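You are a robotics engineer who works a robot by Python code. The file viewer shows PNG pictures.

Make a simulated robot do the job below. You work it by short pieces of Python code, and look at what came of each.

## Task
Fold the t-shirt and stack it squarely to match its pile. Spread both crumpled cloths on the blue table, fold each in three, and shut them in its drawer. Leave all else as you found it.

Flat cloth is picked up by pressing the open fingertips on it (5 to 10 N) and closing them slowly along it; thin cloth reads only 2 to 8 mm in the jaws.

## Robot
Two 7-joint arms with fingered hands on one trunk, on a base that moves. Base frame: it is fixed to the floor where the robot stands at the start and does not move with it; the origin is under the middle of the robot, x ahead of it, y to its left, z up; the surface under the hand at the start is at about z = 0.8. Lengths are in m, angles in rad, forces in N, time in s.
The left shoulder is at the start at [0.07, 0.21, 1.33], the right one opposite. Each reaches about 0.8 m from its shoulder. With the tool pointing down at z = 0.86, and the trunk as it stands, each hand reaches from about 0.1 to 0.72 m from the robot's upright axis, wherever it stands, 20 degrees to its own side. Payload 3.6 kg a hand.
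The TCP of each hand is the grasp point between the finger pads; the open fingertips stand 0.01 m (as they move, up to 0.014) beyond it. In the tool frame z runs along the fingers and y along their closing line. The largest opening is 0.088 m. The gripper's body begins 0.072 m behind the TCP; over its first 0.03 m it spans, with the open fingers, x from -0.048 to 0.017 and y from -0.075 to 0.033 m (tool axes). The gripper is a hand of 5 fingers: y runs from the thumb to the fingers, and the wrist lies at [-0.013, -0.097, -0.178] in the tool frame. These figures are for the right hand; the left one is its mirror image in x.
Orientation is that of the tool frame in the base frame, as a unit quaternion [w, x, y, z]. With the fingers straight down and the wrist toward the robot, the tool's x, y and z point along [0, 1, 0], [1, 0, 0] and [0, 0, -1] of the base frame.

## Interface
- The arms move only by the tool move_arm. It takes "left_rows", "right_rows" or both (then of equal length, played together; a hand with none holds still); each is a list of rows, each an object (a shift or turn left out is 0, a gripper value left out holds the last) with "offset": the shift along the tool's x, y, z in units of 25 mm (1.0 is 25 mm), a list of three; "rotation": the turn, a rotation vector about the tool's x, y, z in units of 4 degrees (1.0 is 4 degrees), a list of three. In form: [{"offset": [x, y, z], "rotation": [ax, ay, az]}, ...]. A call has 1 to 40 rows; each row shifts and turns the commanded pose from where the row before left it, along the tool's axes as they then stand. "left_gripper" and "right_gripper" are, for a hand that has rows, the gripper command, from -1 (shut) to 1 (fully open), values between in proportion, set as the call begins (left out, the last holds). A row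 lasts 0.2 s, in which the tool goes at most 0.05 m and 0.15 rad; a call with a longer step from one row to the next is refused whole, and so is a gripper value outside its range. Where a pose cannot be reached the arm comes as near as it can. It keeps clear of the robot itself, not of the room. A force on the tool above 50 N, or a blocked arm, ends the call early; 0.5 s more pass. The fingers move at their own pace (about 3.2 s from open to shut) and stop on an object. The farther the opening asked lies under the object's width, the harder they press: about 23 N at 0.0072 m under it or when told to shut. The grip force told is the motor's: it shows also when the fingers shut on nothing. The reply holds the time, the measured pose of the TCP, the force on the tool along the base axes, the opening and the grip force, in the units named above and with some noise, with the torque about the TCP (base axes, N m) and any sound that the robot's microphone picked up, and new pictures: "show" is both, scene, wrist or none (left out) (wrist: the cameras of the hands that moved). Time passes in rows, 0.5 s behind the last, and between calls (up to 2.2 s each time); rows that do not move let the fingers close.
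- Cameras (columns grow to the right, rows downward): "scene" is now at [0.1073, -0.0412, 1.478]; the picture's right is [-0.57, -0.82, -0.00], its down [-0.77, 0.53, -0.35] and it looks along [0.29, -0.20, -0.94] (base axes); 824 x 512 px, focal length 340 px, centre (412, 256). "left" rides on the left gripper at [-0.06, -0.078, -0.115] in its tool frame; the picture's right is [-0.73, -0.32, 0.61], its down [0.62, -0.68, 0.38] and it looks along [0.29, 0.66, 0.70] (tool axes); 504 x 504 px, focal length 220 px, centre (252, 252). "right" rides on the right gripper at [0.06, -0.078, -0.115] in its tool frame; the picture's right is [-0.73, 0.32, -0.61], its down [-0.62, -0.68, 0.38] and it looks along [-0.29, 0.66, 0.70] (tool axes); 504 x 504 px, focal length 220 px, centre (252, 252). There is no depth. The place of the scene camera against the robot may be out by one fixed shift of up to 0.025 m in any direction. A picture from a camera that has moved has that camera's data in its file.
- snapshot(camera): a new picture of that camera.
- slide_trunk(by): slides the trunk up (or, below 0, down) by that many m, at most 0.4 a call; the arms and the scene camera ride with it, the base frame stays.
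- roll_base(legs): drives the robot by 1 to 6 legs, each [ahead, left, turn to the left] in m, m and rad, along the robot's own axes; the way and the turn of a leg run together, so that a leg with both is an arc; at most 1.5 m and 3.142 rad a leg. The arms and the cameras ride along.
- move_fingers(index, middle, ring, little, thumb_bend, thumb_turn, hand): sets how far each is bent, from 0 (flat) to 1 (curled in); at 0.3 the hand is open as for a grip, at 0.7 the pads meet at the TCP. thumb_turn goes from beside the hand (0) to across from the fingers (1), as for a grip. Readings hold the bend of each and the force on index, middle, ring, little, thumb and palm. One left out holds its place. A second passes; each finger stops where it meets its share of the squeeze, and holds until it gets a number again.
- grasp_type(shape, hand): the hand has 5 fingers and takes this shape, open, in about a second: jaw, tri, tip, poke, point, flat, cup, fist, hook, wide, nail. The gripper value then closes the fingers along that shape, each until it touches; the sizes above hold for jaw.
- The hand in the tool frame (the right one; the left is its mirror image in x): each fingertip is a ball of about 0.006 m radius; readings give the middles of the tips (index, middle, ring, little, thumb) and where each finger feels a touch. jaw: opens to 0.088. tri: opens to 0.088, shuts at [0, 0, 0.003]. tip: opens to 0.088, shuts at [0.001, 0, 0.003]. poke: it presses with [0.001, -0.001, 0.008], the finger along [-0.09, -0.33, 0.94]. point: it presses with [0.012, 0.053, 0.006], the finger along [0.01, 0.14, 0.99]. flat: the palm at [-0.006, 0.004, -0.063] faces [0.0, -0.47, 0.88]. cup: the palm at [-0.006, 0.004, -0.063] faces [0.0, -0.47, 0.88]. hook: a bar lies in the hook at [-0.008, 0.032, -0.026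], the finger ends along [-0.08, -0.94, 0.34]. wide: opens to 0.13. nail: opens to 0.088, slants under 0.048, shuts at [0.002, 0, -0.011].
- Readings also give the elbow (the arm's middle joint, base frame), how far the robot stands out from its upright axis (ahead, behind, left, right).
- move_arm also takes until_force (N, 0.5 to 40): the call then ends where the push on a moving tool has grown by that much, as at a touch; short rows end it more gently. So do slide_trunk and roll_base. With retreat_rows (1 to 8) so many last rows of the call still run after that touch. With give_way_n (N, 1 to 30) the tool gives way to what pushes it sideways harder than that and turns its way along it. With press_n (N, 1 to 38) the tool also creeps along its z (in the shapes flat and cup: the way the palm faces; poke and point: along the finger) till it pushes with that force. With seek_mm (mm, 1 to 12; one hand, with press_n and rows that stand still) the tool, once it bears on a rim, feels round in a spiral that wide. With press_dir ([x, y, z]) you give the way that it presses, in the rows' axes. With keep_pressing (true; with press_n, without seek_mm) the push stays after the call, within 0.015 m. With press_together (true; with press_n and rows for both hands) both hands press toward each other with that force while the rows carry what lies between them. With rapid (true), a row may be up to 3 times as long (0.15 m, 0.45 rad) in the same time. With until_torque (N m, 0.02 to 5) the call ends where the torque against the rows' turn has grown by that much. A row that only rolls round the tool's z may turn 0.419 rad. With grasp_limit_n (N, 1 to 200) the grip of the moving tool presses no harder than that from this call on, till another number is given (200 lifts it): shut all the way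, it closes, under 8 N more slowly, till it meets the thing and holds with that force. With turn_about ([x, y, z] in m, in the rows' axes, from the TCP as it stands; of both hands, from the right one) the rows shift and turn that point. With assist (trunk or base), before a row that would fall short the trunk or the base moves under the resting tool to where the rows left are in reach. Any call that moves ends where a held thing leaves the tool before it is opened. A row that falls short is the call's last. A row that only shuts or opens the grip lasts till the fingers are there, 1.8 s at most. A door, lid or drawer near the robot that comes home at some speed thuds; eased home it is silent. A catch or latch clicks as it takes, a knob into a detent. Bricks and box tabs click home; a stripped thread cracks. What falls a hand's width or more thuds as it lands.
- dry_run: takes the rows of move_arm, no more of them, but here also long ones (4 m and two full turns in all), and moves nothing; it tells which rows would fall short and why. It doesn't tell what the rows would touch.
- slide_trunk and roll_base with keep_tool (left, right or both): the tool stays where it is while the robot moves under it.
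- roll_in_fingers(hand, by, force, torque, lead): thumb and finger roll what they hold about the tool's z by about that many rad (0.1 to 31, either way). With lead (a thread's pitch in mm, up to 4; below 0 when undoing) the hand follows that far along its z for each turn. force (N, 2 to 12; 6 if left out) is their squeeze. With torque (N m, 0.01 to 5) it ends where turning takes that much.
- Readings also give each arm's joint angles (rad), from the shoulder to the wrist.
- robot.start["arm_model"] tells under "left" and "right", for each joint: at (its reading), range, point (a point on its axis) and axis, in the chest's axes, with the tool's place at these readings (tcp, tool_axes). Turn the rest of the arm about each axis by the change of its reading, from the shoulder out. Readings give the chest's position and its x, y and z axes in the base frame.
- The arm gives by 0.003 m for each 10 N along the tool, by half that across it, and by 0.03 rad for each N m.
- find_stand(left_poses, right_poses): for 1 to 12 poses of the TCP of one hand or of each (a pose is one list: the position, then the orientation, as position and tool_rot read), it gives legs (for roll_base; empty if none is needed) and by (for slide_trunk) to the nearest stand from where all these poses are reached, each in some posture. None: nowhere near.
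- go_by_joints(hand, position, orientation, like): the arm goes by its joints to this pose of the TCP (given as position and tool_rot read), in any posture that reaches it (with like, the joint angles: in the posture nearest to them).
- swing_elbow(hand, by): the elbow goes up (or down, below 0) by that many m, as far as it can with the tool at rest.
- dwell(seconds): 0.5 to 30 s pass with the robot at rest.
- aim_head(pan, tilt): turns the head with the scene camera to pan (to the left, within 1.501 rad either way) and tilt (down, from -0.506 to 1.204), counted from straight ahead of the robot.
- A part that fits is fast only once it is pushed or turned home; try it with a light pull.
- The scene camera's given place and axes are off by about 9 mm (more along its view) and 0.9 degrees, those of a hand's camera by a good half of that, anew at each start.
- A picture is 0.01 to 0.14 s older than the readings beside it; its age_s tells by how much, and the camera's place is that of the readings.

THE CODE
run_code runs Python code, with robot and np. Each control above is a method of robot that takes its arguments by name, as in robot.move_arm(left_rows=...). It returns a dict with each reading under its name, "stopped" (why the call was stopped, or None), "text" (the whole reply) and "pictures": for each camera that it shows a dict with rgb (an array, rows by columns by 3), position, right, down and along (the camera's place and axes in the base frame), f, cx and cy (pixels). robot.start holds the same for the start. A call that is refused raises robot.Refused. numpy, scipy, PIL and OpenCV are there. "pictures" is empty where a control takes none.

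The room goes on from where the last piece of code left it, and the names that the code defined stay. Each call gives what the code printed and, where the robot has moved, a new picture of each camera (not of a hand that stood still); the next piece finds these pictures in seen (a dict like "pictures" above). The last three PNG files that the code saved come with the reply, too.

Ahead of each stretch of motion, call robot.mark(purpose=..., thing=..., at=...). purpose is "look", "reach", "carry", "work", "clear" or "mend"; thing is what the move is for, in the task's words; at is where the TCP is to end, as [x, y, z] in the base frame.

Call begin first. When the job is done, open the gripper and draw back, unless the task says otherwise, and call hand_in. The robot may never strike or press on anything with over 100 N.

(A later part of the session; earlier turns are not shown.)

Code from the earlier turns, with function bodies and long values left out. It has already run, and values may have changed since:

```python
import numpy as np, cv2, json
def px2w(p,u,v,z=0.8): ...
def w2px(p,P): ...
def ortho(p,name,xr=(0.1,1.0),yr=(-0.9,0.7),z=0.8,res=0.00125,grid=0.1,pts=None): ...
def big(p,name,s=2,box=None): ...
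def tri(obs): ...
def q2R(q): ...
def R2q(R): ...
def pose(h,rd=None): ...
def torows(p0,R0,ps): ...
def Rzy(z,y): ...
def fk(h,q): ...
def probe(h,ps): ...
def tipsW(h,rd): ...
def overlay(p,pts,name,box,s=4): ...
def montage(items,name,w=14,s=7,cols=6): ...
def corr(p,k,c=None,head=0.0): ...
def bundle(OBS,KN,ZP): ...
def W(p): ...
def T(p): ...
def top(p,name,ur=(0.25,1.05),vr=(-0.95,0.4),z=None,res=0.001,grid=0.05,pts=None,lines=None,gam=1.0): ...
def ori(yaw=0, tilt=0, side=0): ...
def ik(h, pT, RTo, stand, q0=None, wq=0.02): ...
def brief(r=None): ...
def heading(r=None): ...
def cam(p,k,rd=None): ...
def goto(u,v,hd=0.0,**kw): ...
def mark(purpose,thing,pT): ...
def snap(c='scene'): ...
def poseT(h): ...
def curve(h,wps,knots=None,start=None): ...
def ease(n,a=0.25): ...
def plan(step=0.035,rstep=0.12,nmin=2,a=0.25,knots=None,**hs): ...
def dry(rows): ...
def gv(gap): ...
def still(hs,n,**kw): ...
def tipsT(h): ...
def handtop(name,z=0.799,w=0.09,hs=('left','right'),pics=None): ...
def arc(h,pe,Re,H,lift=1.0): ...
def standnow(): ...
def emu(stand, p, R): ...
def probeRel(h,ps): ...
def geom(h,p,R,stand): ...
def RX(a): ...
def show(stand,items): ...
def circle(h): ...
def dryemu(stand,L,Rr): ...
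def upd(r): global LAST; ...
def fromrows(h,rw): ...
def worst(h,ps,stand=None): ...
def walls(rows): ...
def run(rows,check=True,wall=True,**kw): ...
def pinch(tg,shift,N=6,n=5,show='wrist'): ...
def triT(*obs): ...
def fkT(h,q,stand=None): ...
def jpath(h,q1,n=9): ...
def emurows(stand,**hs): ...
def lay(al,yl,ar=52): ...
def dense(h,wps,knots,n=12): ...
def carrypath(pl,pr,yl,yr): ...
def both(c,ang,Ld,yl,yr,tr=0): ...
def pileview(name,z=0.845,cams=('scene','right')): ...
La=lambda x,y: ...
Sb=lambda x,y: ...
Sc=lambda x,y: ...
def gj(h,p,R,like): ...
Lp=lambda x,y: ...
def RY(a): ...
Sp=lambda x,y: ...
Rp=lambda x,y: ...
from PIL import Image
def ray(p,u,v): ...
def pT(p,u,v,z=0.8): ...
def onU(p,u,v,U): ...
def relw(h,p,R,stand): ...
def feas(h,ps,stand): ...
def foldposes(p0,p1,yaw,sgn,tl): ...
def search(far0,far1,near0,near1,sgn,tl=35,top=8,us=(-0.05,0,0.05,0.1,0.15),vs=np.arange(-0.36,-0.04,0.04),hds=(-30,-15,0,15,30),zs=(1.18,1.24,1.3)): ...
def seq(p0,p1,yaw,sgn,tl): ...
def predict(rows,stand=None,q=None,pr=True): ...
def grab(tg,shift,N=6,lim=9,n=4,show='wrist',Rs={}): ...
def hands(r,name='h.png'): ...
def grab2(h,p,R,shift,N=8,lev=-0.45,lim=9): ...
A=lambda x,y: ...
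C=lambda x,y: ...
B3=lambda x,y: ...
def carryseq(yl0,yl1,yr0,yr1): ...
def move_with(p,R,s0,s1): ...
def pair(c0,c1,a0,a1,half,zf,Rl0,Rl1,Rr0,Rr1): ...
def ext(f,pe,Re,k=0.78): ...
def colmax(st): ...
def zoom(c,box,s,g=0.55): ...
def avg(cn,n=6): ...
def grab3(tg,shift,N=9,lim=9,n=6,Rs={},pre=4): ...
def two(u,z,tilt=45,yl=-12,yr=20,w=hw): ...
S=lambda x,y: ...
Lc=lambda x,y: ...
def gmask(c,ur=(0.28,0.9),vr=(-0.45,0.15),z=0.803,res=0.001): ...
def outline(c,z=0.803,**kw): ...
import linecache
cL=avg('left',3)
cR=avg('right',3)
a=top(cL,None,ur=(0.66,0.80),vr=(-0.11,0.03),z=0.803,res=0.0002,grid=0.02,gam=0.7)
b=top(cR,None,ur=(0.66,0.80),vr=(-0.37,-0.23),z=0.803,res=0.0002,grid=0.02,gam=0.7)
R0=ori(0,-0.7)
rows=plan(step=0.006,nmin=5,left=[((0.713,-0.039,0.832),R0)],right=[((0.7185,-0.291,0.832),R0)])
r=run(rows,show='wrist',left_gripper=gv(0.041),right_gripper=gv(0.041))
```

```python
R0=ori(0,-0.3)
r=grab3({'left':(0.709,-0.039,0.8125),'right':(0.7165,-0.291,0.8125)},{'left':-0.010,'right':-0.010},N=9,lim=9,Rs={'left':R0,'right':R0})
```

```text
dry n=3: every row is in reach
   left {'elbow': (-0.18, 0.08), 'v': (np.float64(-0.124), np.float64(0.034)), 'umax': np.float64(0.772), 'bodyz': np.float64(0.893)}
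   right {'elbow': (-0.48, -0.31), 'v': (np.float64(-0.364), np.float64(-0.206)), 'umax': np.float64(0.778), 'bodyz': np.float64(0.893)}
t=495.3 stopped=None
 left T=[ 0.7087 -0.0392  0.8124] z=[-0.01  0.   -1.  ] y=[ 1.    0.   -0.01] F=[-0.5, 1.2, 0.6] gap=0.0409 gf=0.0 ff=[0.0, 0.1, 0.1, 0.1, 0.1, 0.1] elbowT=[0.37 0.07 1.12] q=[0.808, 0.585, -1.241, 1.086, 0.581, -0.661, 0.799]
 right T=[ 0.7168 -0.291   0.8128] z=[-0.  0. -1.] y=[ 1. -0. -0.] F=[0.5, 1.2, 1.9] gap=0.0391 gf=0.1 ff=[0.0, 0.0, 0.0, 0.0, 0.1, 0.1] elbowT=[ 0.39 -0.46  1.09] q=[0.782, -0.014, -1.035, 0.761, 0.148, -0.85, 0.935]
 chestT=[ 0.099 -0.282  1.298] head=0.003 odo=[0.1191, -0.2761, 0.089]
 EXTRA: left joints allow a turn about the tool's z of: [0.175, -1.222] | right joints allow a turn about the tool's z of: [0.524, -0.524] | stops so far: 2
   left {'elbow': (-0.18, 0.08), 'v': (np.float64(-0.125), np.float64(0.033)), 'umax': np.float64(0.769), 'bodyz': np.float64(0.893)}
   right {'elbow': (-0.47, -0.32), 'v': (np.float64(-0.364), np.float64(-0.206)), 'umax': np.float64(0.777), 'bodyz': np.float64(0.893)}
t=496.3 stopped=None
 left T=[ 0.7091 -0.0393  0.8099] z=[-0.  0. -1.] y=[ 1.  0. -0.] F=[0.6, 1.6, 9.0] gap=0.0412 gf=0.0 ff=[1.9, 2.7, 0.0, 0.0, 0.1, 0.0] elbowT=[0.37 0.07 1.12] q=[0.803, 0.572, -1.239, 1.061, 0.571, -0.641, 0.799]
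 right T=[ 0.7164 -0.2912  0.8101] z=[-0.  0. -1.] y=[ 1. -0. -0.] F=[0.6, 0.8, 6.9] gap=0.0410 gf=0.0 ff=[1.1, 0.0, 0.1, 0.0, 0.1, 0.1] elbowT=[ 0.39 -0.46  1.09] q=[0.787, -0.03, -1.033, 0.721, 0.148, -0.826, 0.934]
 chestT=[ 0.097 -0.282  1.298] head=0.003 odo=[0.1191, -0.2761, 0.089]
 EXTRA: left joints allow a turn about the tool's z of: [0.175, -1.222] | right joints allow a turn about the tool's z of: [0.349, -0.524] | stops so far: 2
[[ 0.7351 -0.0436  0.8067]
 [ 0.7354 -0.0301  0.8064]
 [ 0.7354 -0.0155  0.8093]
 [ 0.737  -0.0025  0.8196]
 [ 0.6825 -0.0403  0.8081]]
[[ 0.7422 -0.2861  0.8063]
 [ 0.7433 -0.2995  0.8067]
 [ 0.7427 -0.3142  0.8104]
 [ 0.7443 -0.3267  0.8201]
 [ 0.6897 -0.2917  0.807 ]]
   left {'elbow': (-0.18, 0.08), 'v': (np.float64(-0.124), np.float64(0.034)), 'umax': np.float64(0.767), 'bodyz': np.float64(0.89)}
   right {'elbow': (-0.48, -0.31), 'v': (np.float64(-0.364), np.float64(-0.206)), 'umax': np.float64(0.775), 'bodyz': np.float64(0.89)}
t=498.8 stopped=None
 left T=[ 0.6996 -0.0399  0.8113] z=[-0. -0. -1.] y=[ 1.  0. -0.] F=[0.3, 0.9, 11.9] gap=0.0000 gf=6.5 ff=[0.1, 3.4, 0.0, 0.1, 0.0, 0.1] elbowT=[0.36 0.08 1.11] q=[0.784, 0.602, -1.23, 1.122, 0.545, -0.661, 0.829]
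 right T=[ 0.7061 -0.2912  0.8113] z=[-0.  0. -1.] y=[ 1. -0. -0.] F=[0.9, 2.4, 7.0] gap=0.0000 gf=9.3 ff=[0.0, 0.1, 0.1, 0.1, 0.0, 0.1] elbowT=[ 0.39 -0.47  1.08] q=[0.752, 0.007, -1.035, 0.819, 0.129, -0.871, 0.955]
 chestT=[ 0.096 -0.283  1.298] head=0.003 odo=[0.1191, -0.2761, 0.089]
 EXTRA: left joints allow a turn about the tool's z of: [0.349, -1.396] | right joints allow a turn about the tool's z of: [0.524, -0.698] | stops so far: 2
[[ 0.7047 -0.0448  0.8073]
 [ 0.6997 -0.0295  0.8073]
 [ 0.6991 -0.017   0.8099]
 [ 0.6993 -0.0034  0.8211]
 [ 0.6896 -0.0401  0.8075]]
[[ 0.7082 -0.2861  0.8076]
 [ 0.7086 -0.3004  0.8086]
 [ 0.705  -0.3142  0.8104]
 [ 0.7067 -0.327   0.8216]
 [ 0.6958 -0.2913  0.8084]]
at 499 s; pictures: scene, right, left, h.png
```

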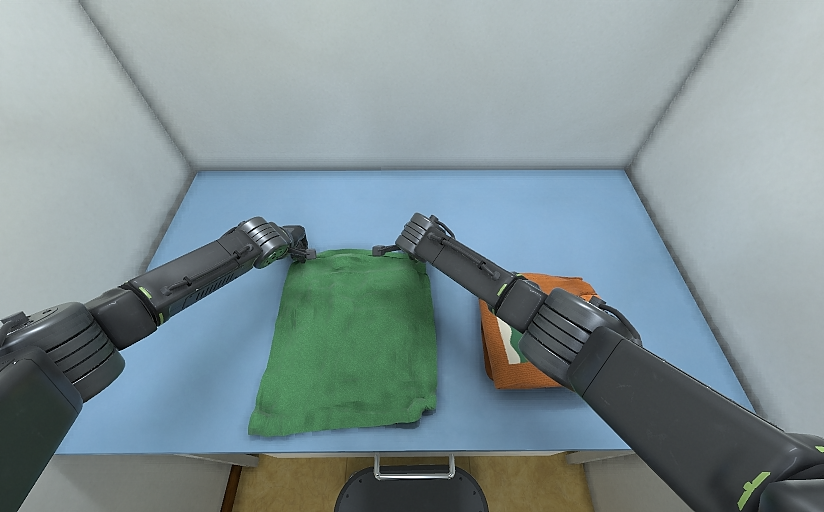

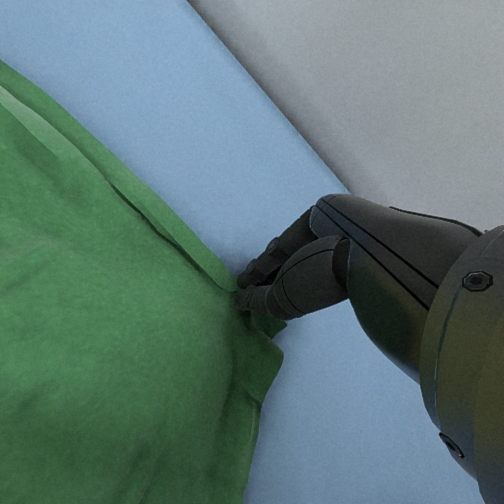

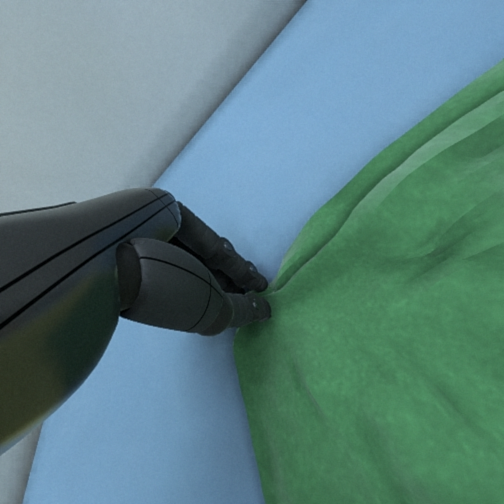

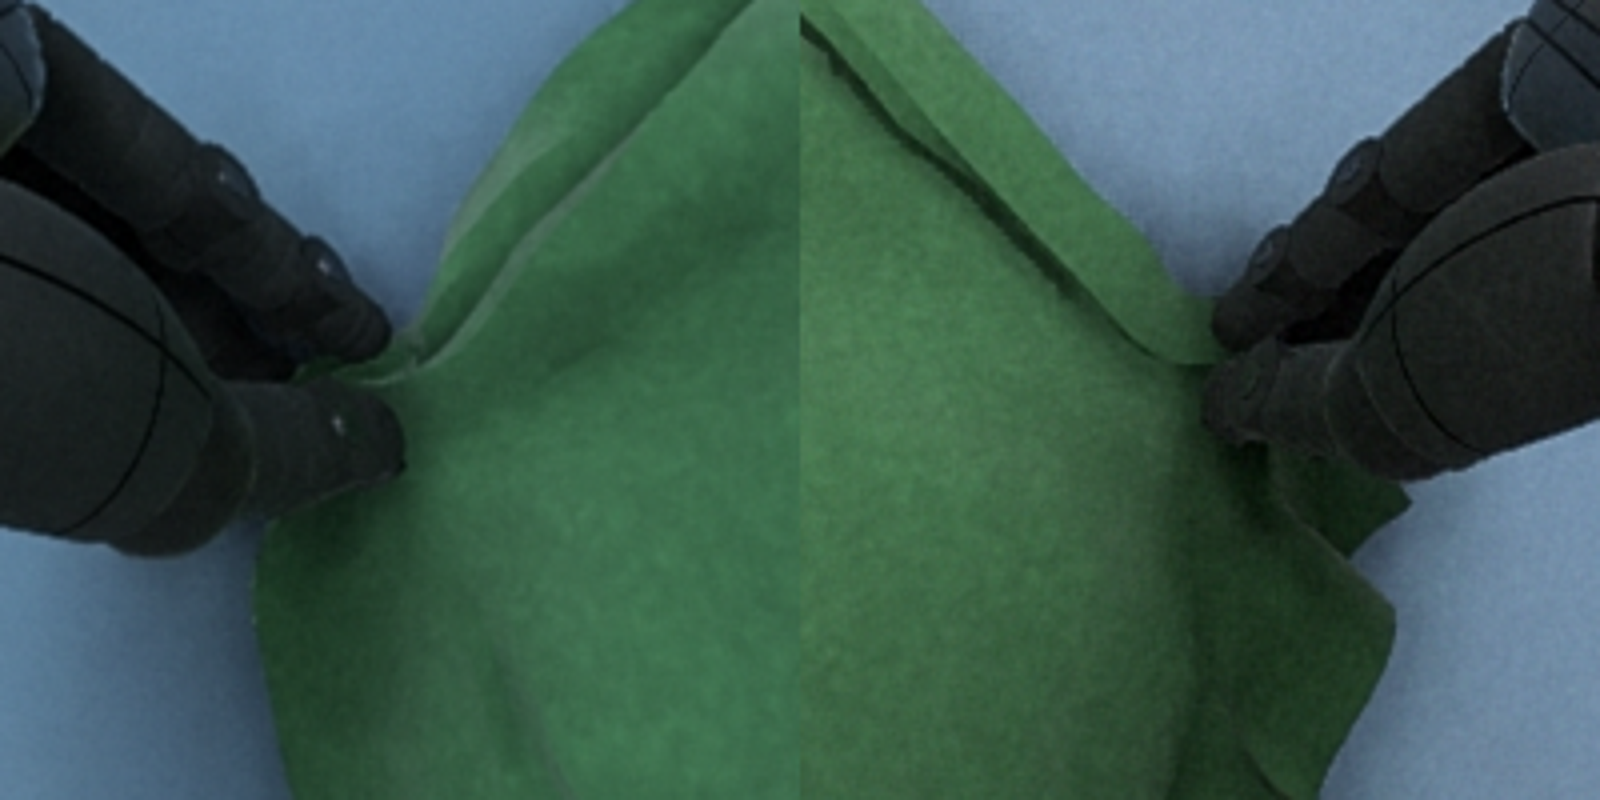

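```python
mark('work','green cloth, fold the far third',(0.552,-0.046,0.831))
rows=plan(step=0.014,nmin=3,left=[((0.680,-0.040,0.846),ori(0,8))],right=[((0.687,-0.293,0.846),ori(0,8))])
r=run(rows,show='wrist'); hands(r)
cS=avg('scene',3); outline(cS)
```

```text
dry n=4: every row is in reach
   left {'elbow': (-0.22, 0.12), 'v': (np.float64(-0.125), np.float64(0.033)), 'umax': np.float64(0.756), 'bodyz': np.float64(0.896)}
   right {'elbow': (-0.53, -0.26), 'v': (np.float64(-0.366), np.float64(-0.207)), 'umax': np.float64(0.763), 'bodyz': np.float64(0.896)}
t=501.0 stopped=None
 left T=[ 0.6793 -0.0397  0.8399] z=[ 0.13  0.   -0.99] y=[0.99 0.   0.13] F=[0.5, 0.5, -1.3] gap=0.0000 gf=8.5 ff=[0.1, 0.0, 0.0, 0.0, 0.0, 0.0] elbowT=[0.32 0.11 1.11] q=[0.658, 0.733, -1.14, 1.419, 0.255, -0.71, 1.054]
 right T=[ 0.6869 -0.2928  0.8425] z=[ 0.14 -0.   -0.99] y=[0.99 0.   0.14] F=[1.2, 0.7, 0.9] gap=0.0000 gf=9.2 ff=[0.0, 0.0, 0.0, 0.0, 0.0, 0.1] elbowT=[ 0.36 -0.51  1.06] q=[0.646, 0.143, -1.051, 1.194, -0.063, -1.004, 1.093]
 chestT=[ 0.099 -0.282  1.298] head=0.003 odo=[0.1191, -0.2761, 0.089]
 EXTRA: left joints allow a turn about the tool's z of: [0.524, -1.047] | right joints allow a turn about the tool's z of: [0.873, -0.873] | stops so far: 2
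v -0.03: u 0.335..0.671
v -0.06: u 0.334..0.713
v -0.09: u 0.338..0.720
v -0.12: u 0.340..0.719
v -0.15: u 0.343..0.719
v -0.18: u 0.345..0.718
v -0.21: u 0.346..0.715
v -0.24: u 0.347..0.718
v -0.27: u 0.351..0.671
v -0.30: u 0.357..0.650
v -0.33: u 0.377..0.638
u 0.34: v -0.007..-0.122
u 0.38: v -0.008..-0.330
u 0.42: v -0.006..-0.335
u 0.46: v -0.012..-0.336
u 0.50: v -0.010..-0.337
u 0.54: v -0.008..-0.336
u 0.58: v -0.008..-0.335
u 0.62: v -0.006..-0.334
u 0.66: v -0.011..-0.282
u 0.70: v -0.045..-0.200
u 0.74: v 0.027..0.023
area 0.113479
at 501 s; pictures: scene, right, left, h.png
```

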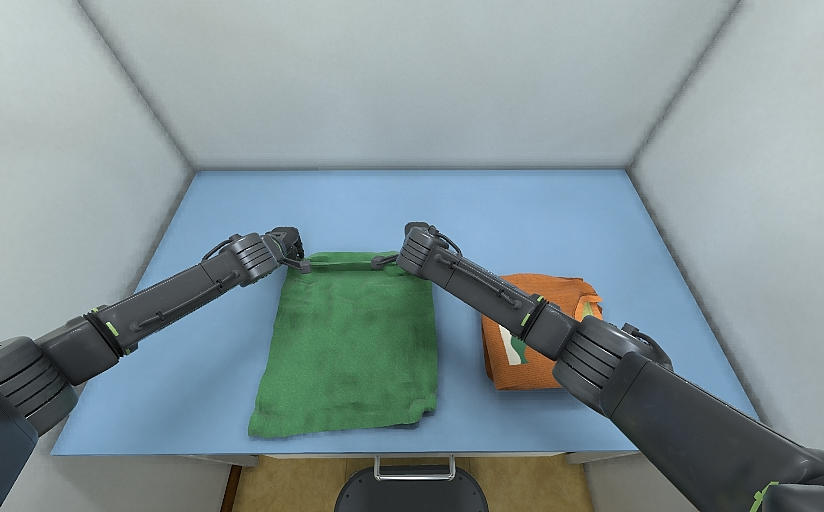

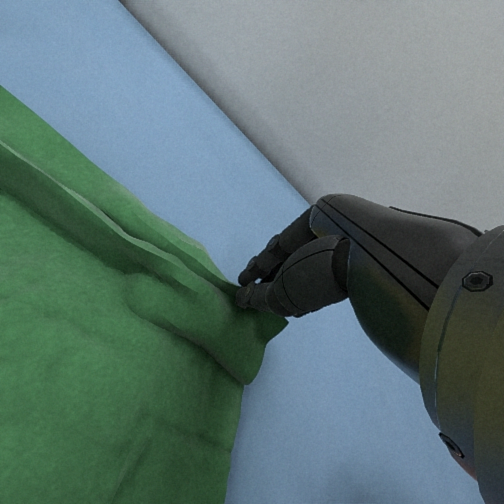

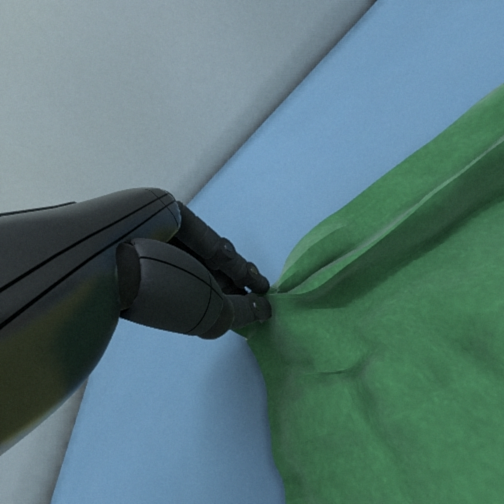

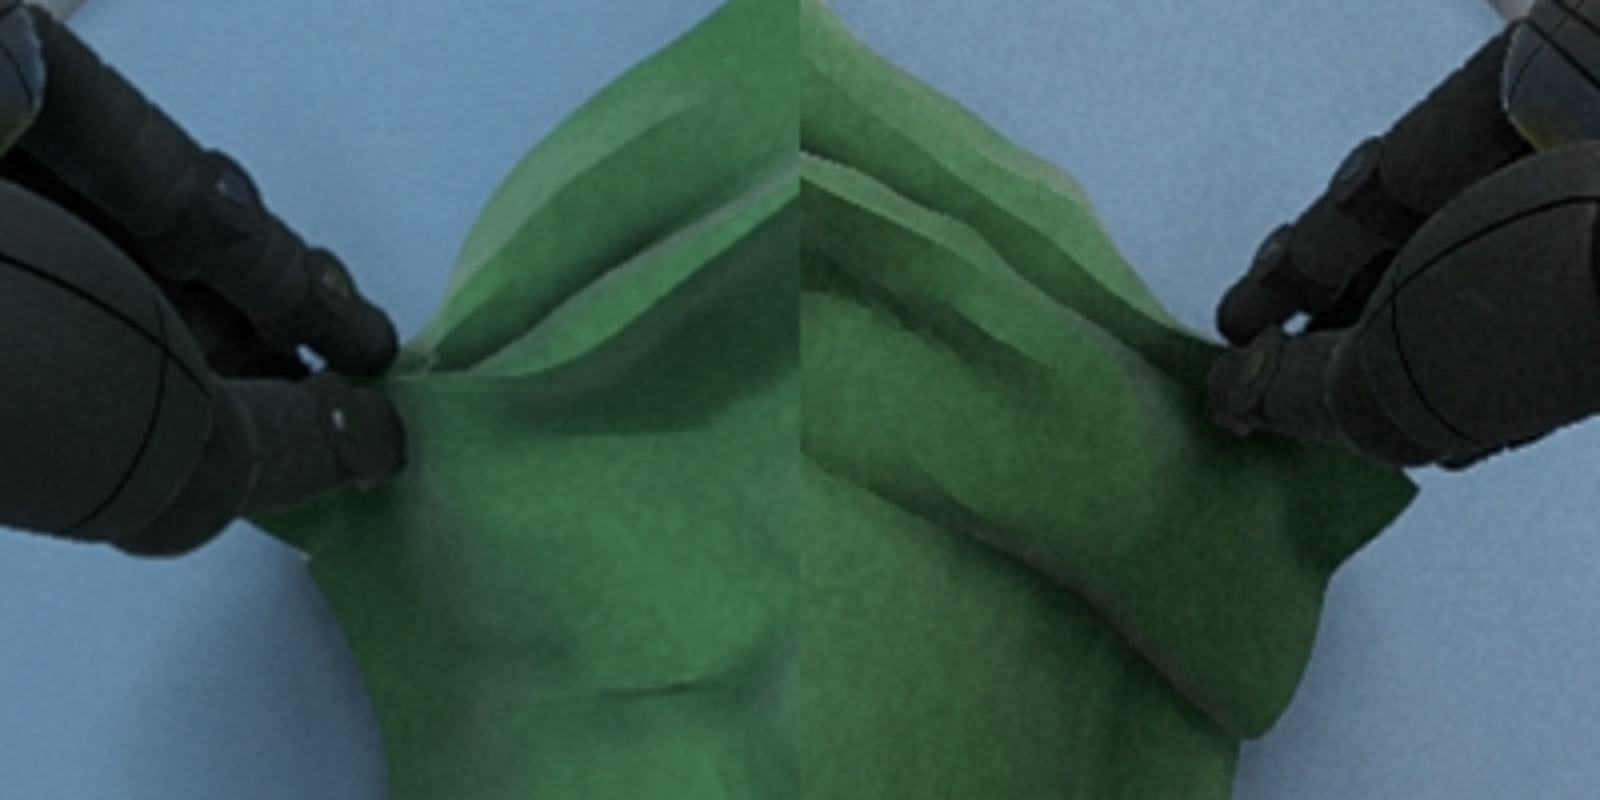

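```python
rows=plan(step=0.02,rstep=0.1,knots=[0.4,0.76,1.0],
  left=[((0.632,-0.041,0.868),ori(0,20)),((0.582,-0.043,0.853),ori(0,32)),((0.556,-0.044,0.833),ori(0,38))],
  right=[((0.640,-0.295,0.868),ori(0,20)),((0.590,-0.297,0.853),ori(0,32)),((0.564,-0.298,0.833),ori(0,38))])
predict(rows)
r=run(rows,show='wrist'); hands(r)
cS=avg('scene',4); top(cS,'a.png',ur=(0.28,0.75),vr=(-0.45,0.15),z=0.808,res=0.0006,grid=0.05,gam=0.7); outline(cS,z=0.808)
```

```text
left elbow v 0.12 0.15 z 1.07 1.11 end [0.19 0.14 1.07] [ 0.    0.8  -0.89  1.71 -1.15 -0.76  1.98]
right elbow v -0.56 -0.51 z 1.01 1.06 end [ 0.26 -0.56  1.01] [ 0.27  0.31 -1.25  1.52 -1.03 -1.11  1.72]
dry n=10: every row is in reach
   left {'elbow': (-0.26, 0.16), 'v': (np.float64(-0.129), np.float64(0.033)), 'umax': np.float64(0.734), 'bodyz': np.float64(0.85)}
   right {'elbow': (-0.57, -0.22), 'v': (np.float64(-0.371), np.float64(-0.208)), 'umax': np.float64(0.742), 'bodyz': np.float64(0.85)}
t=503.5 stopped=None
 left T=[ 0.5554 -0.0436  0.8329] z=[ 0.62  0.   -0.79] y=[ 0.79 -0.    0.62] F=[1.9, 1.1, -0.4] gap=0.0000 gf=9.5 ff=[0.0, 0.1, 0.1, 0.0, 0.1, 0.0] elbowT=[0.18 0.13 1.06] q=[-0.033, 0.784, -0.831, 1.707, -1.169, -0.728, 1.967]
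 right T=[ 0.564  -0.2988  0.8333] z=[ 0.62 -0.   -0.79] y=[0.79 0.   0.62] F=[1.6, 0.5, 1.5] gap=0.0000 gf=8.7 ff=[0.1, 0.1, 0.0, 0.0, 0.0, 0.1] elbowT=[ 0.25 -0.56  1.01] q=[0.257, 0.304, -1.227, 1.515, -1.047, -1.101, 1.71]
 chestT=[ 0.097 -0.282  1.298] head=0.003 odo=[0.1191, -0.2761, 0.089]
 EXTRA: left joints allow a turn about the tool's z of: [2.094, -2.094] | right joints allow a turn about the tool's z of: [1.047, -2.269] | stops so far: 2
v 0.00: u 0.474..0.478
v -0.03: u 0.335..0.610
v -0.06: u 0.334..0.617
v -0.09: u 0.337..0.621
v -0.12: u 0.340..0.622
v -0.15: u 0.342..0.625
v -0.18: u 0.344..0.625
v -0.21: u 0.345..0.626
v -0.24: u 0.346..0.626
v -0.27: u 0.350..0.626
v -0.30: u 0.357..0.626
v -0.33: u 0.487..0.628
u 0.34: v -0.009..-0.132
u 0.38: v -0.023..-0.285
u 0.42: v -0.026..-0.274
u 0.46: v -0.025..-0.260
u 0.50: v -0.030..-0.285
u 0.54: v -0.042..-0.280
u 0.58: v -0.046..-0.283
u 0.62: v -0.070..-0.335
area 0.070334
at 503 s; pictures: scene, right, left, h.png, a.png
```

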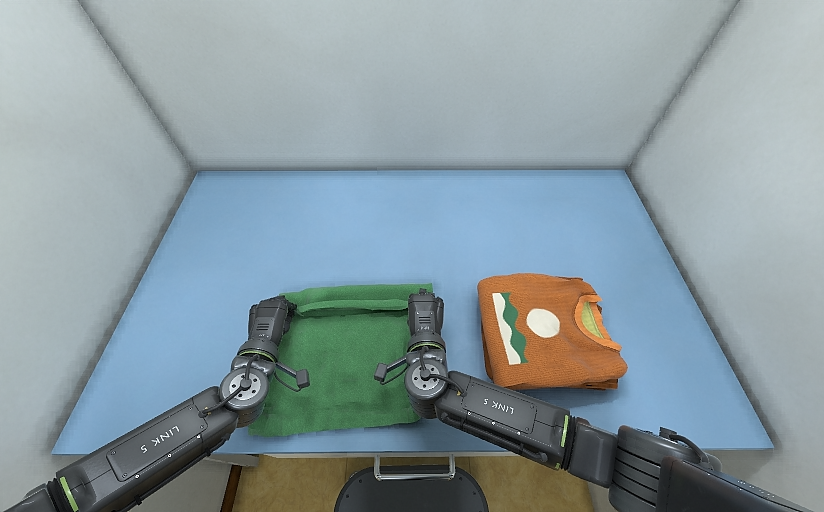

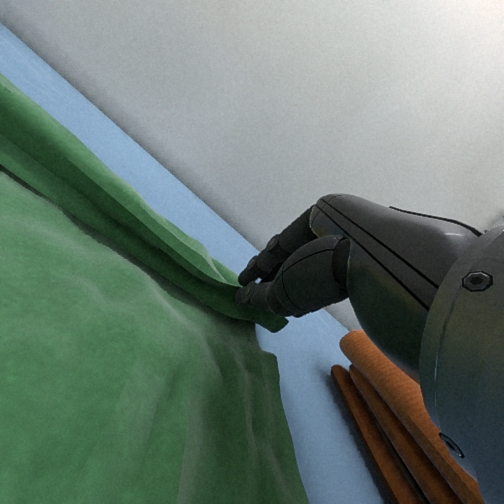

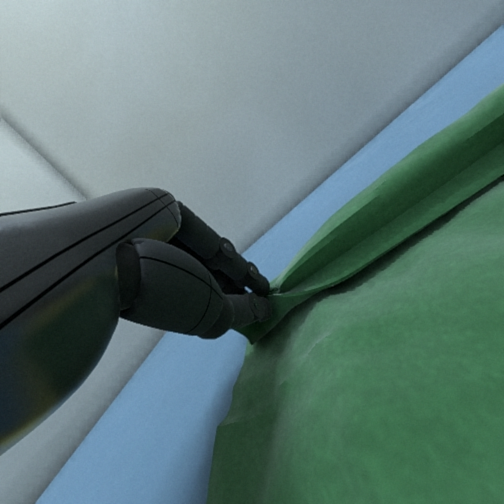

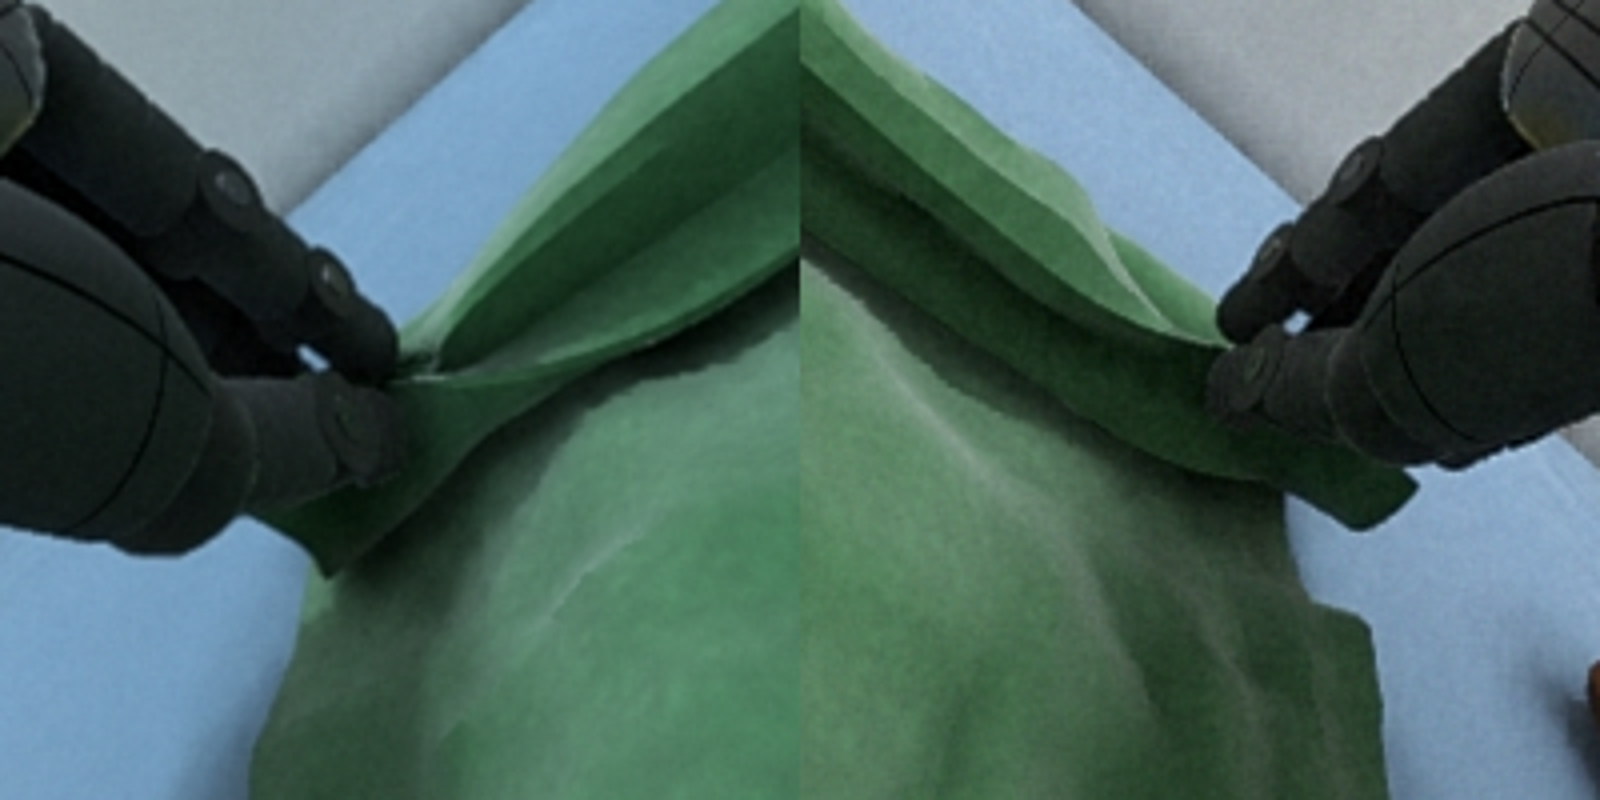

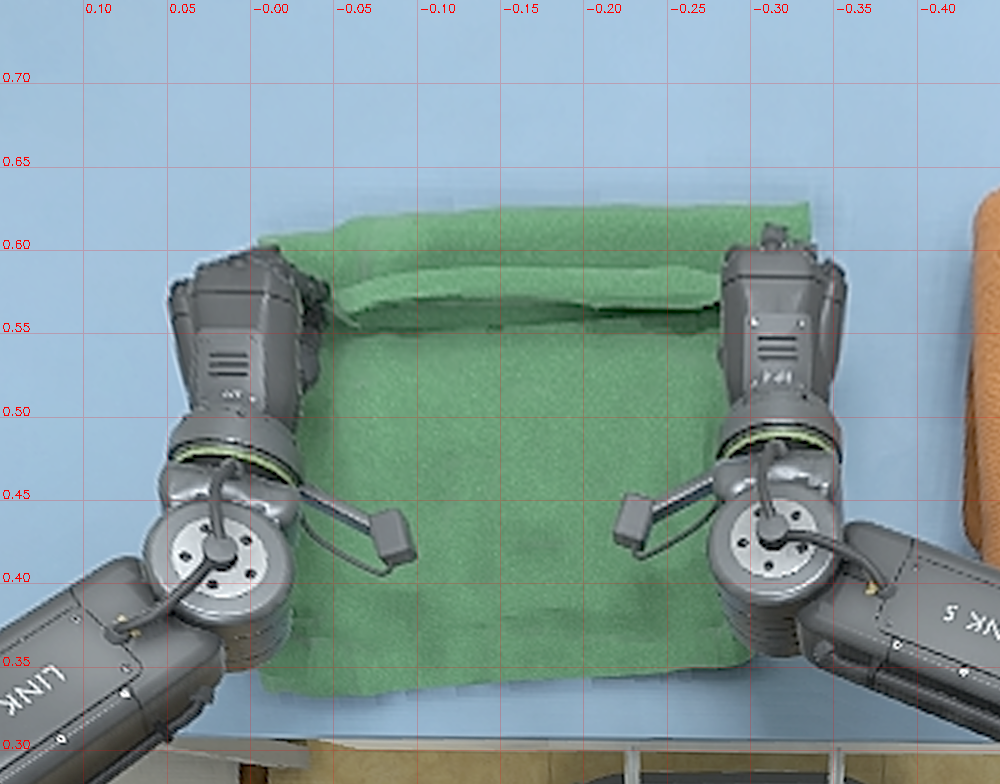

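```python
mark('work','green cloth, lay the hem flat',(0.49,-0.046,0.82))
rows=plan(step=0.005,rstep=0.06,nmin=4,left=[((0.550,-0.044,0.828),ori(0,28))],right=[((0.557,-0.298,0.828),ori(0,28))])
r=run(rows,show='wrist',left_gripper=gv(0.032),right_gripper=gv(0.032)); hands(r)
cS=avg('scene',4); top(cS,'a.png',ur=(0.42,0.70),vr=(-0.40,0.08),z=0.812,res=0.0004,grid=0.05,gam=0.7)
print(tipsT('left').round(4));print(tipsT('right').round(4))
```

```text
dry n=4: every row is in reach
   left {'elbow': (-0.26, 0.16), 'v': (np.float64(-0.129), np.float64(0.03)), 'umax': np.float64(0.603), 'bodyz': np.float64(0.852)}
   right {'elbow': (-0.58, -0.22), 'v': (np.float64(-0.371), np.float64(-0.213)), 'umax': np.float64(0.611), 'bodyz': np.float64(0.852)}
t=504.8 stopped=None
 left T=[ 0.5498 -0.0439  0.8279] z=[ 0.47 -0.   -0.88] y=[ 0.88 -0.    0.47] F=[1.0, 0.8, -0.7] gap=0.0311 gf=0.1 ff=[0.1, 0.0, 0.1, 0.1, 0.1, 0.0] elbowT=[0.19 0.14 1.08] q=[0.037, 0.848, -0.885, 1.792, -0.778, -0.733, 1.707]
 right T=[ 0.557  -0.2979  0.8272] z=[ 0.47  0.   -0.88] y=[0.88 0.   0.47] F=[1.2, -0.1, 0.9] gap=0.0315 gf=0.0 ff=[0.0, 0.0, 0.0, 0.1, 0.0, 0.1] elbowT=[ 0.26 -0.56  1.01] q=[0.274, 0.323, -1.199, 1.602, -0.782, -1.103, 1.531]
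 chestT=[ 0.097 -0.282  1.298] head=0.003 odo=[0.1191, -0.2761, 0.089]
 EXTRA: left joints allow a turn about the tool's z of: [4.712, -1.745] | right joints allow a turn about the tool's z of: [0.873, -2.094] | stops so far: 2
[[ 0.5711 -0.0493  0.8359]
 [ 0.5704 -0.0349  0.8357]
 [ 0.569  -0.0214  0.8378]
 [ 0.5665 -0.007   0.8485]
 [ 0.5302 -0.044   0.8146]]
[[ 0.5776 -0.2923  0.835 ]
 [ 0.5782 -0.306   0.8354]
 [ 0.5767 -0.3213  0.8378]
 [ 0.5729 -0.3345  0.848 ]
 [ 0.5381 -0.2981  0.8142]]
at 505 s; pictures: scene, right, left, h.png, a.png
```

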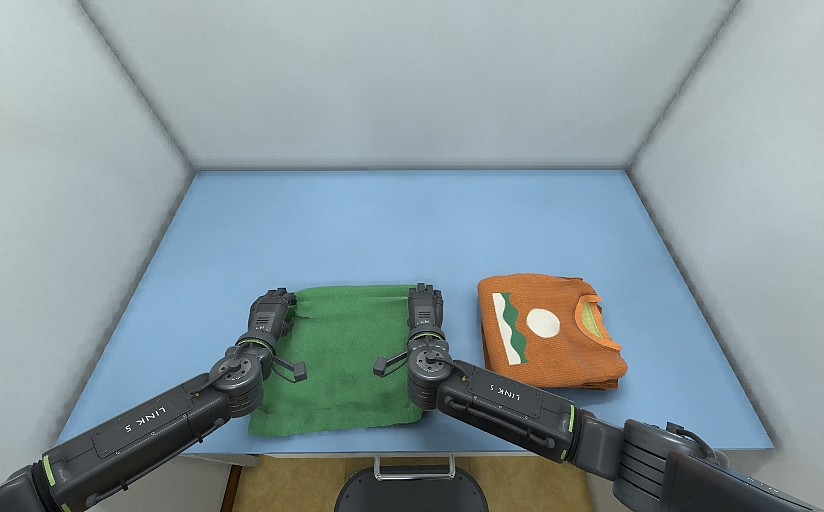

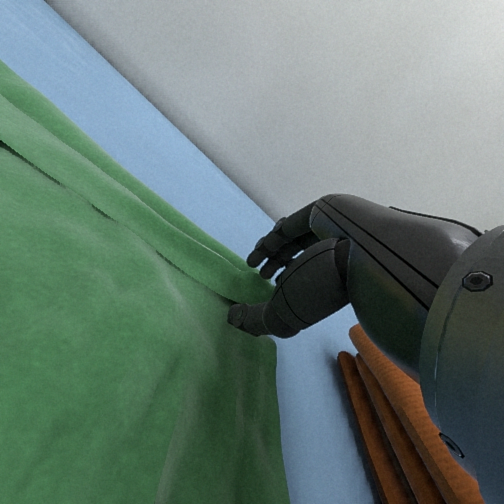

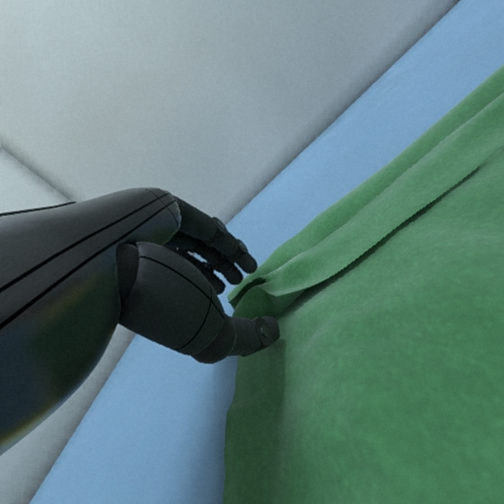

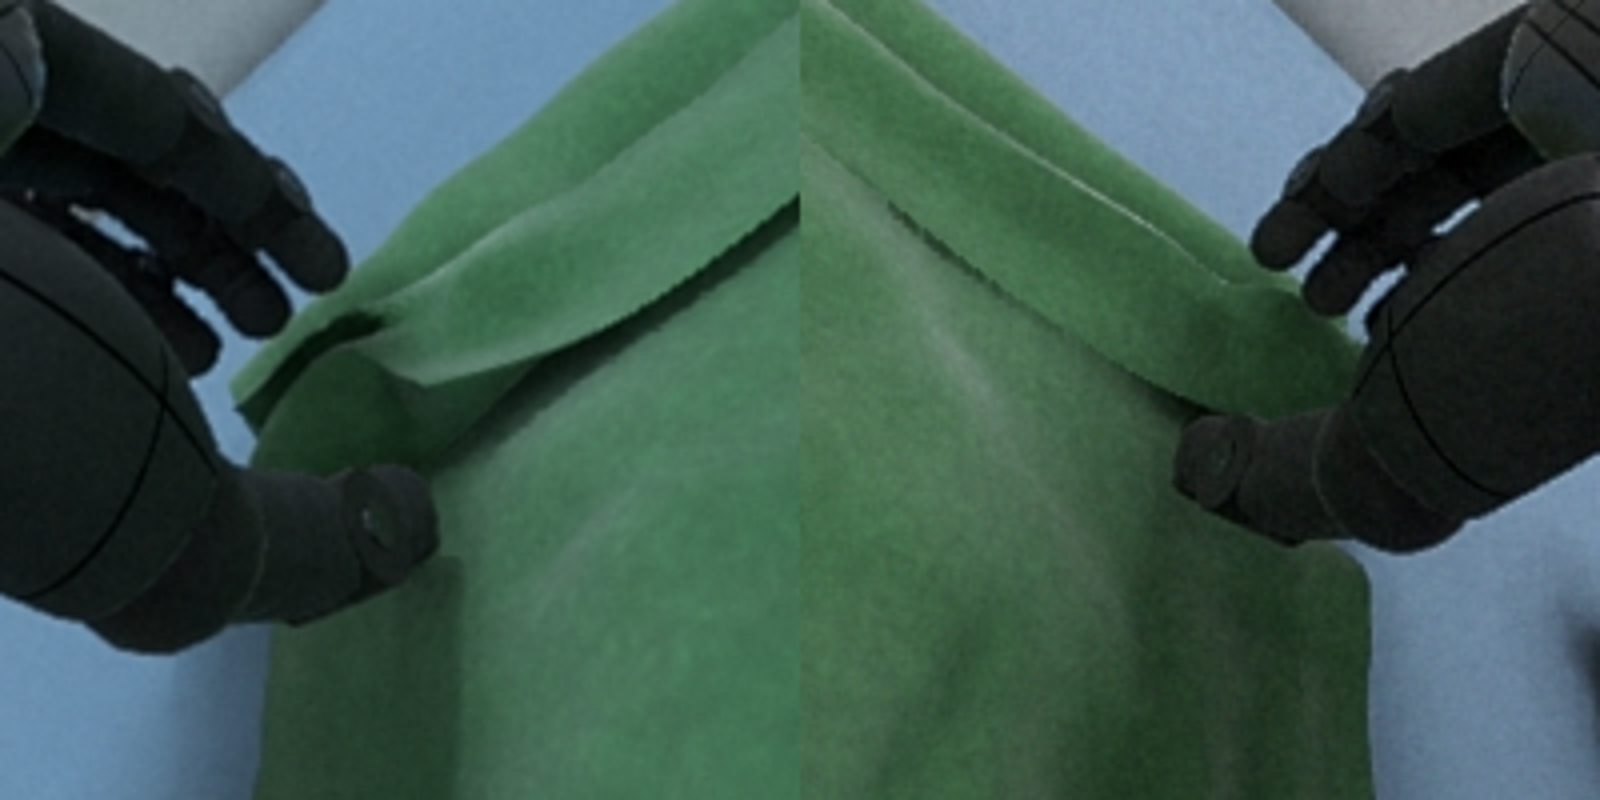

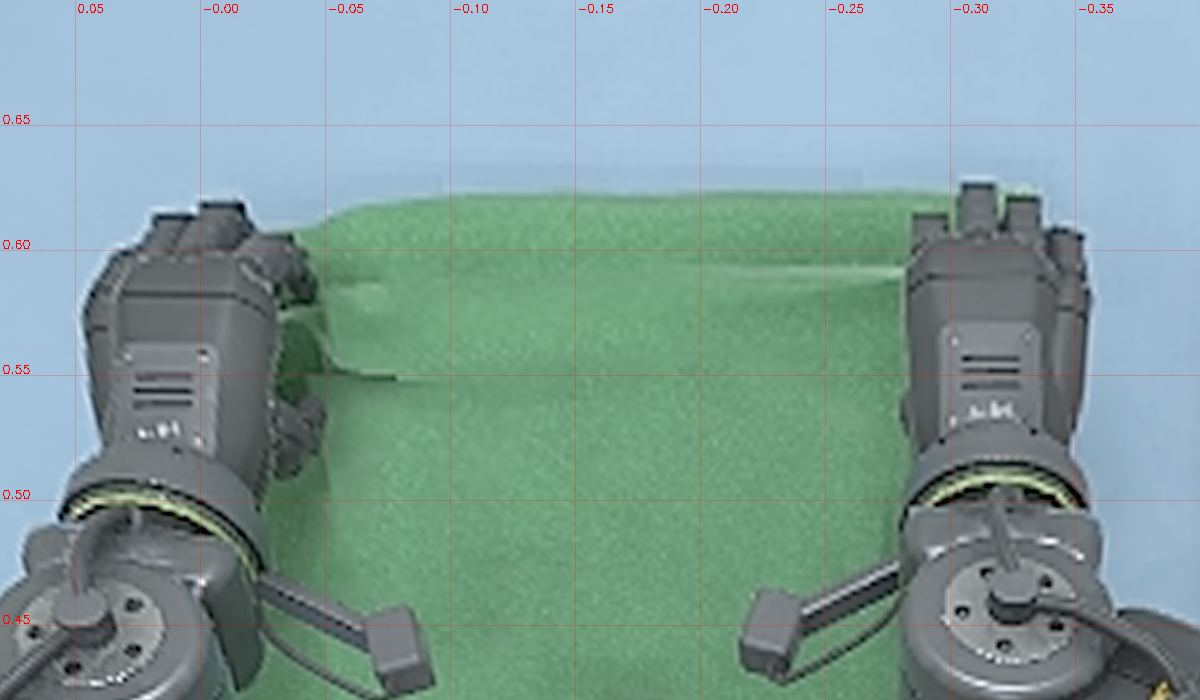

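```python
cS=avg('scene',8);cL=avg('left',5);cR=avg('right',5)
def enh(c,lo=40,hi=170):
    d=dict(c);g=c['rgb'][...,1].astype(float);g=np.clip((g-lo)/(hi-lo),0,1)*255;d['rgb']=np.dstack([g]*3).astype(np.uint8);return d
rows_=[]
for c,lo,hi in [(cS,90,170),(cL,40,140),(cR,30,130)]:
    rows_.append(top(enh(c,lo,hi),None,ur=(0.52,0.66),vr=(-0.36,0.02),z=0.812,res=0.0003,grid=0.02)[:466,:1266])
Image.fromarray(np.vstack(rows_)).save('a.png')
Image.fromarray(np.hstack([zoom(cL,(200,60,504,380),3,0.6),zoom(cR,(0,60,304,380),3,0.6)])).save('b.png')
print(T(cL['position']),T(cR['position']),T(cS['position']))
```

```text
[ 0.44376639 -0.09778233  0.88679451] [ 0.43145692 -0.24163038  0.89038876] [ 0.24913881 -0.28581311  1.45565967]
at 505 s; pictures: a.png, b.png
```

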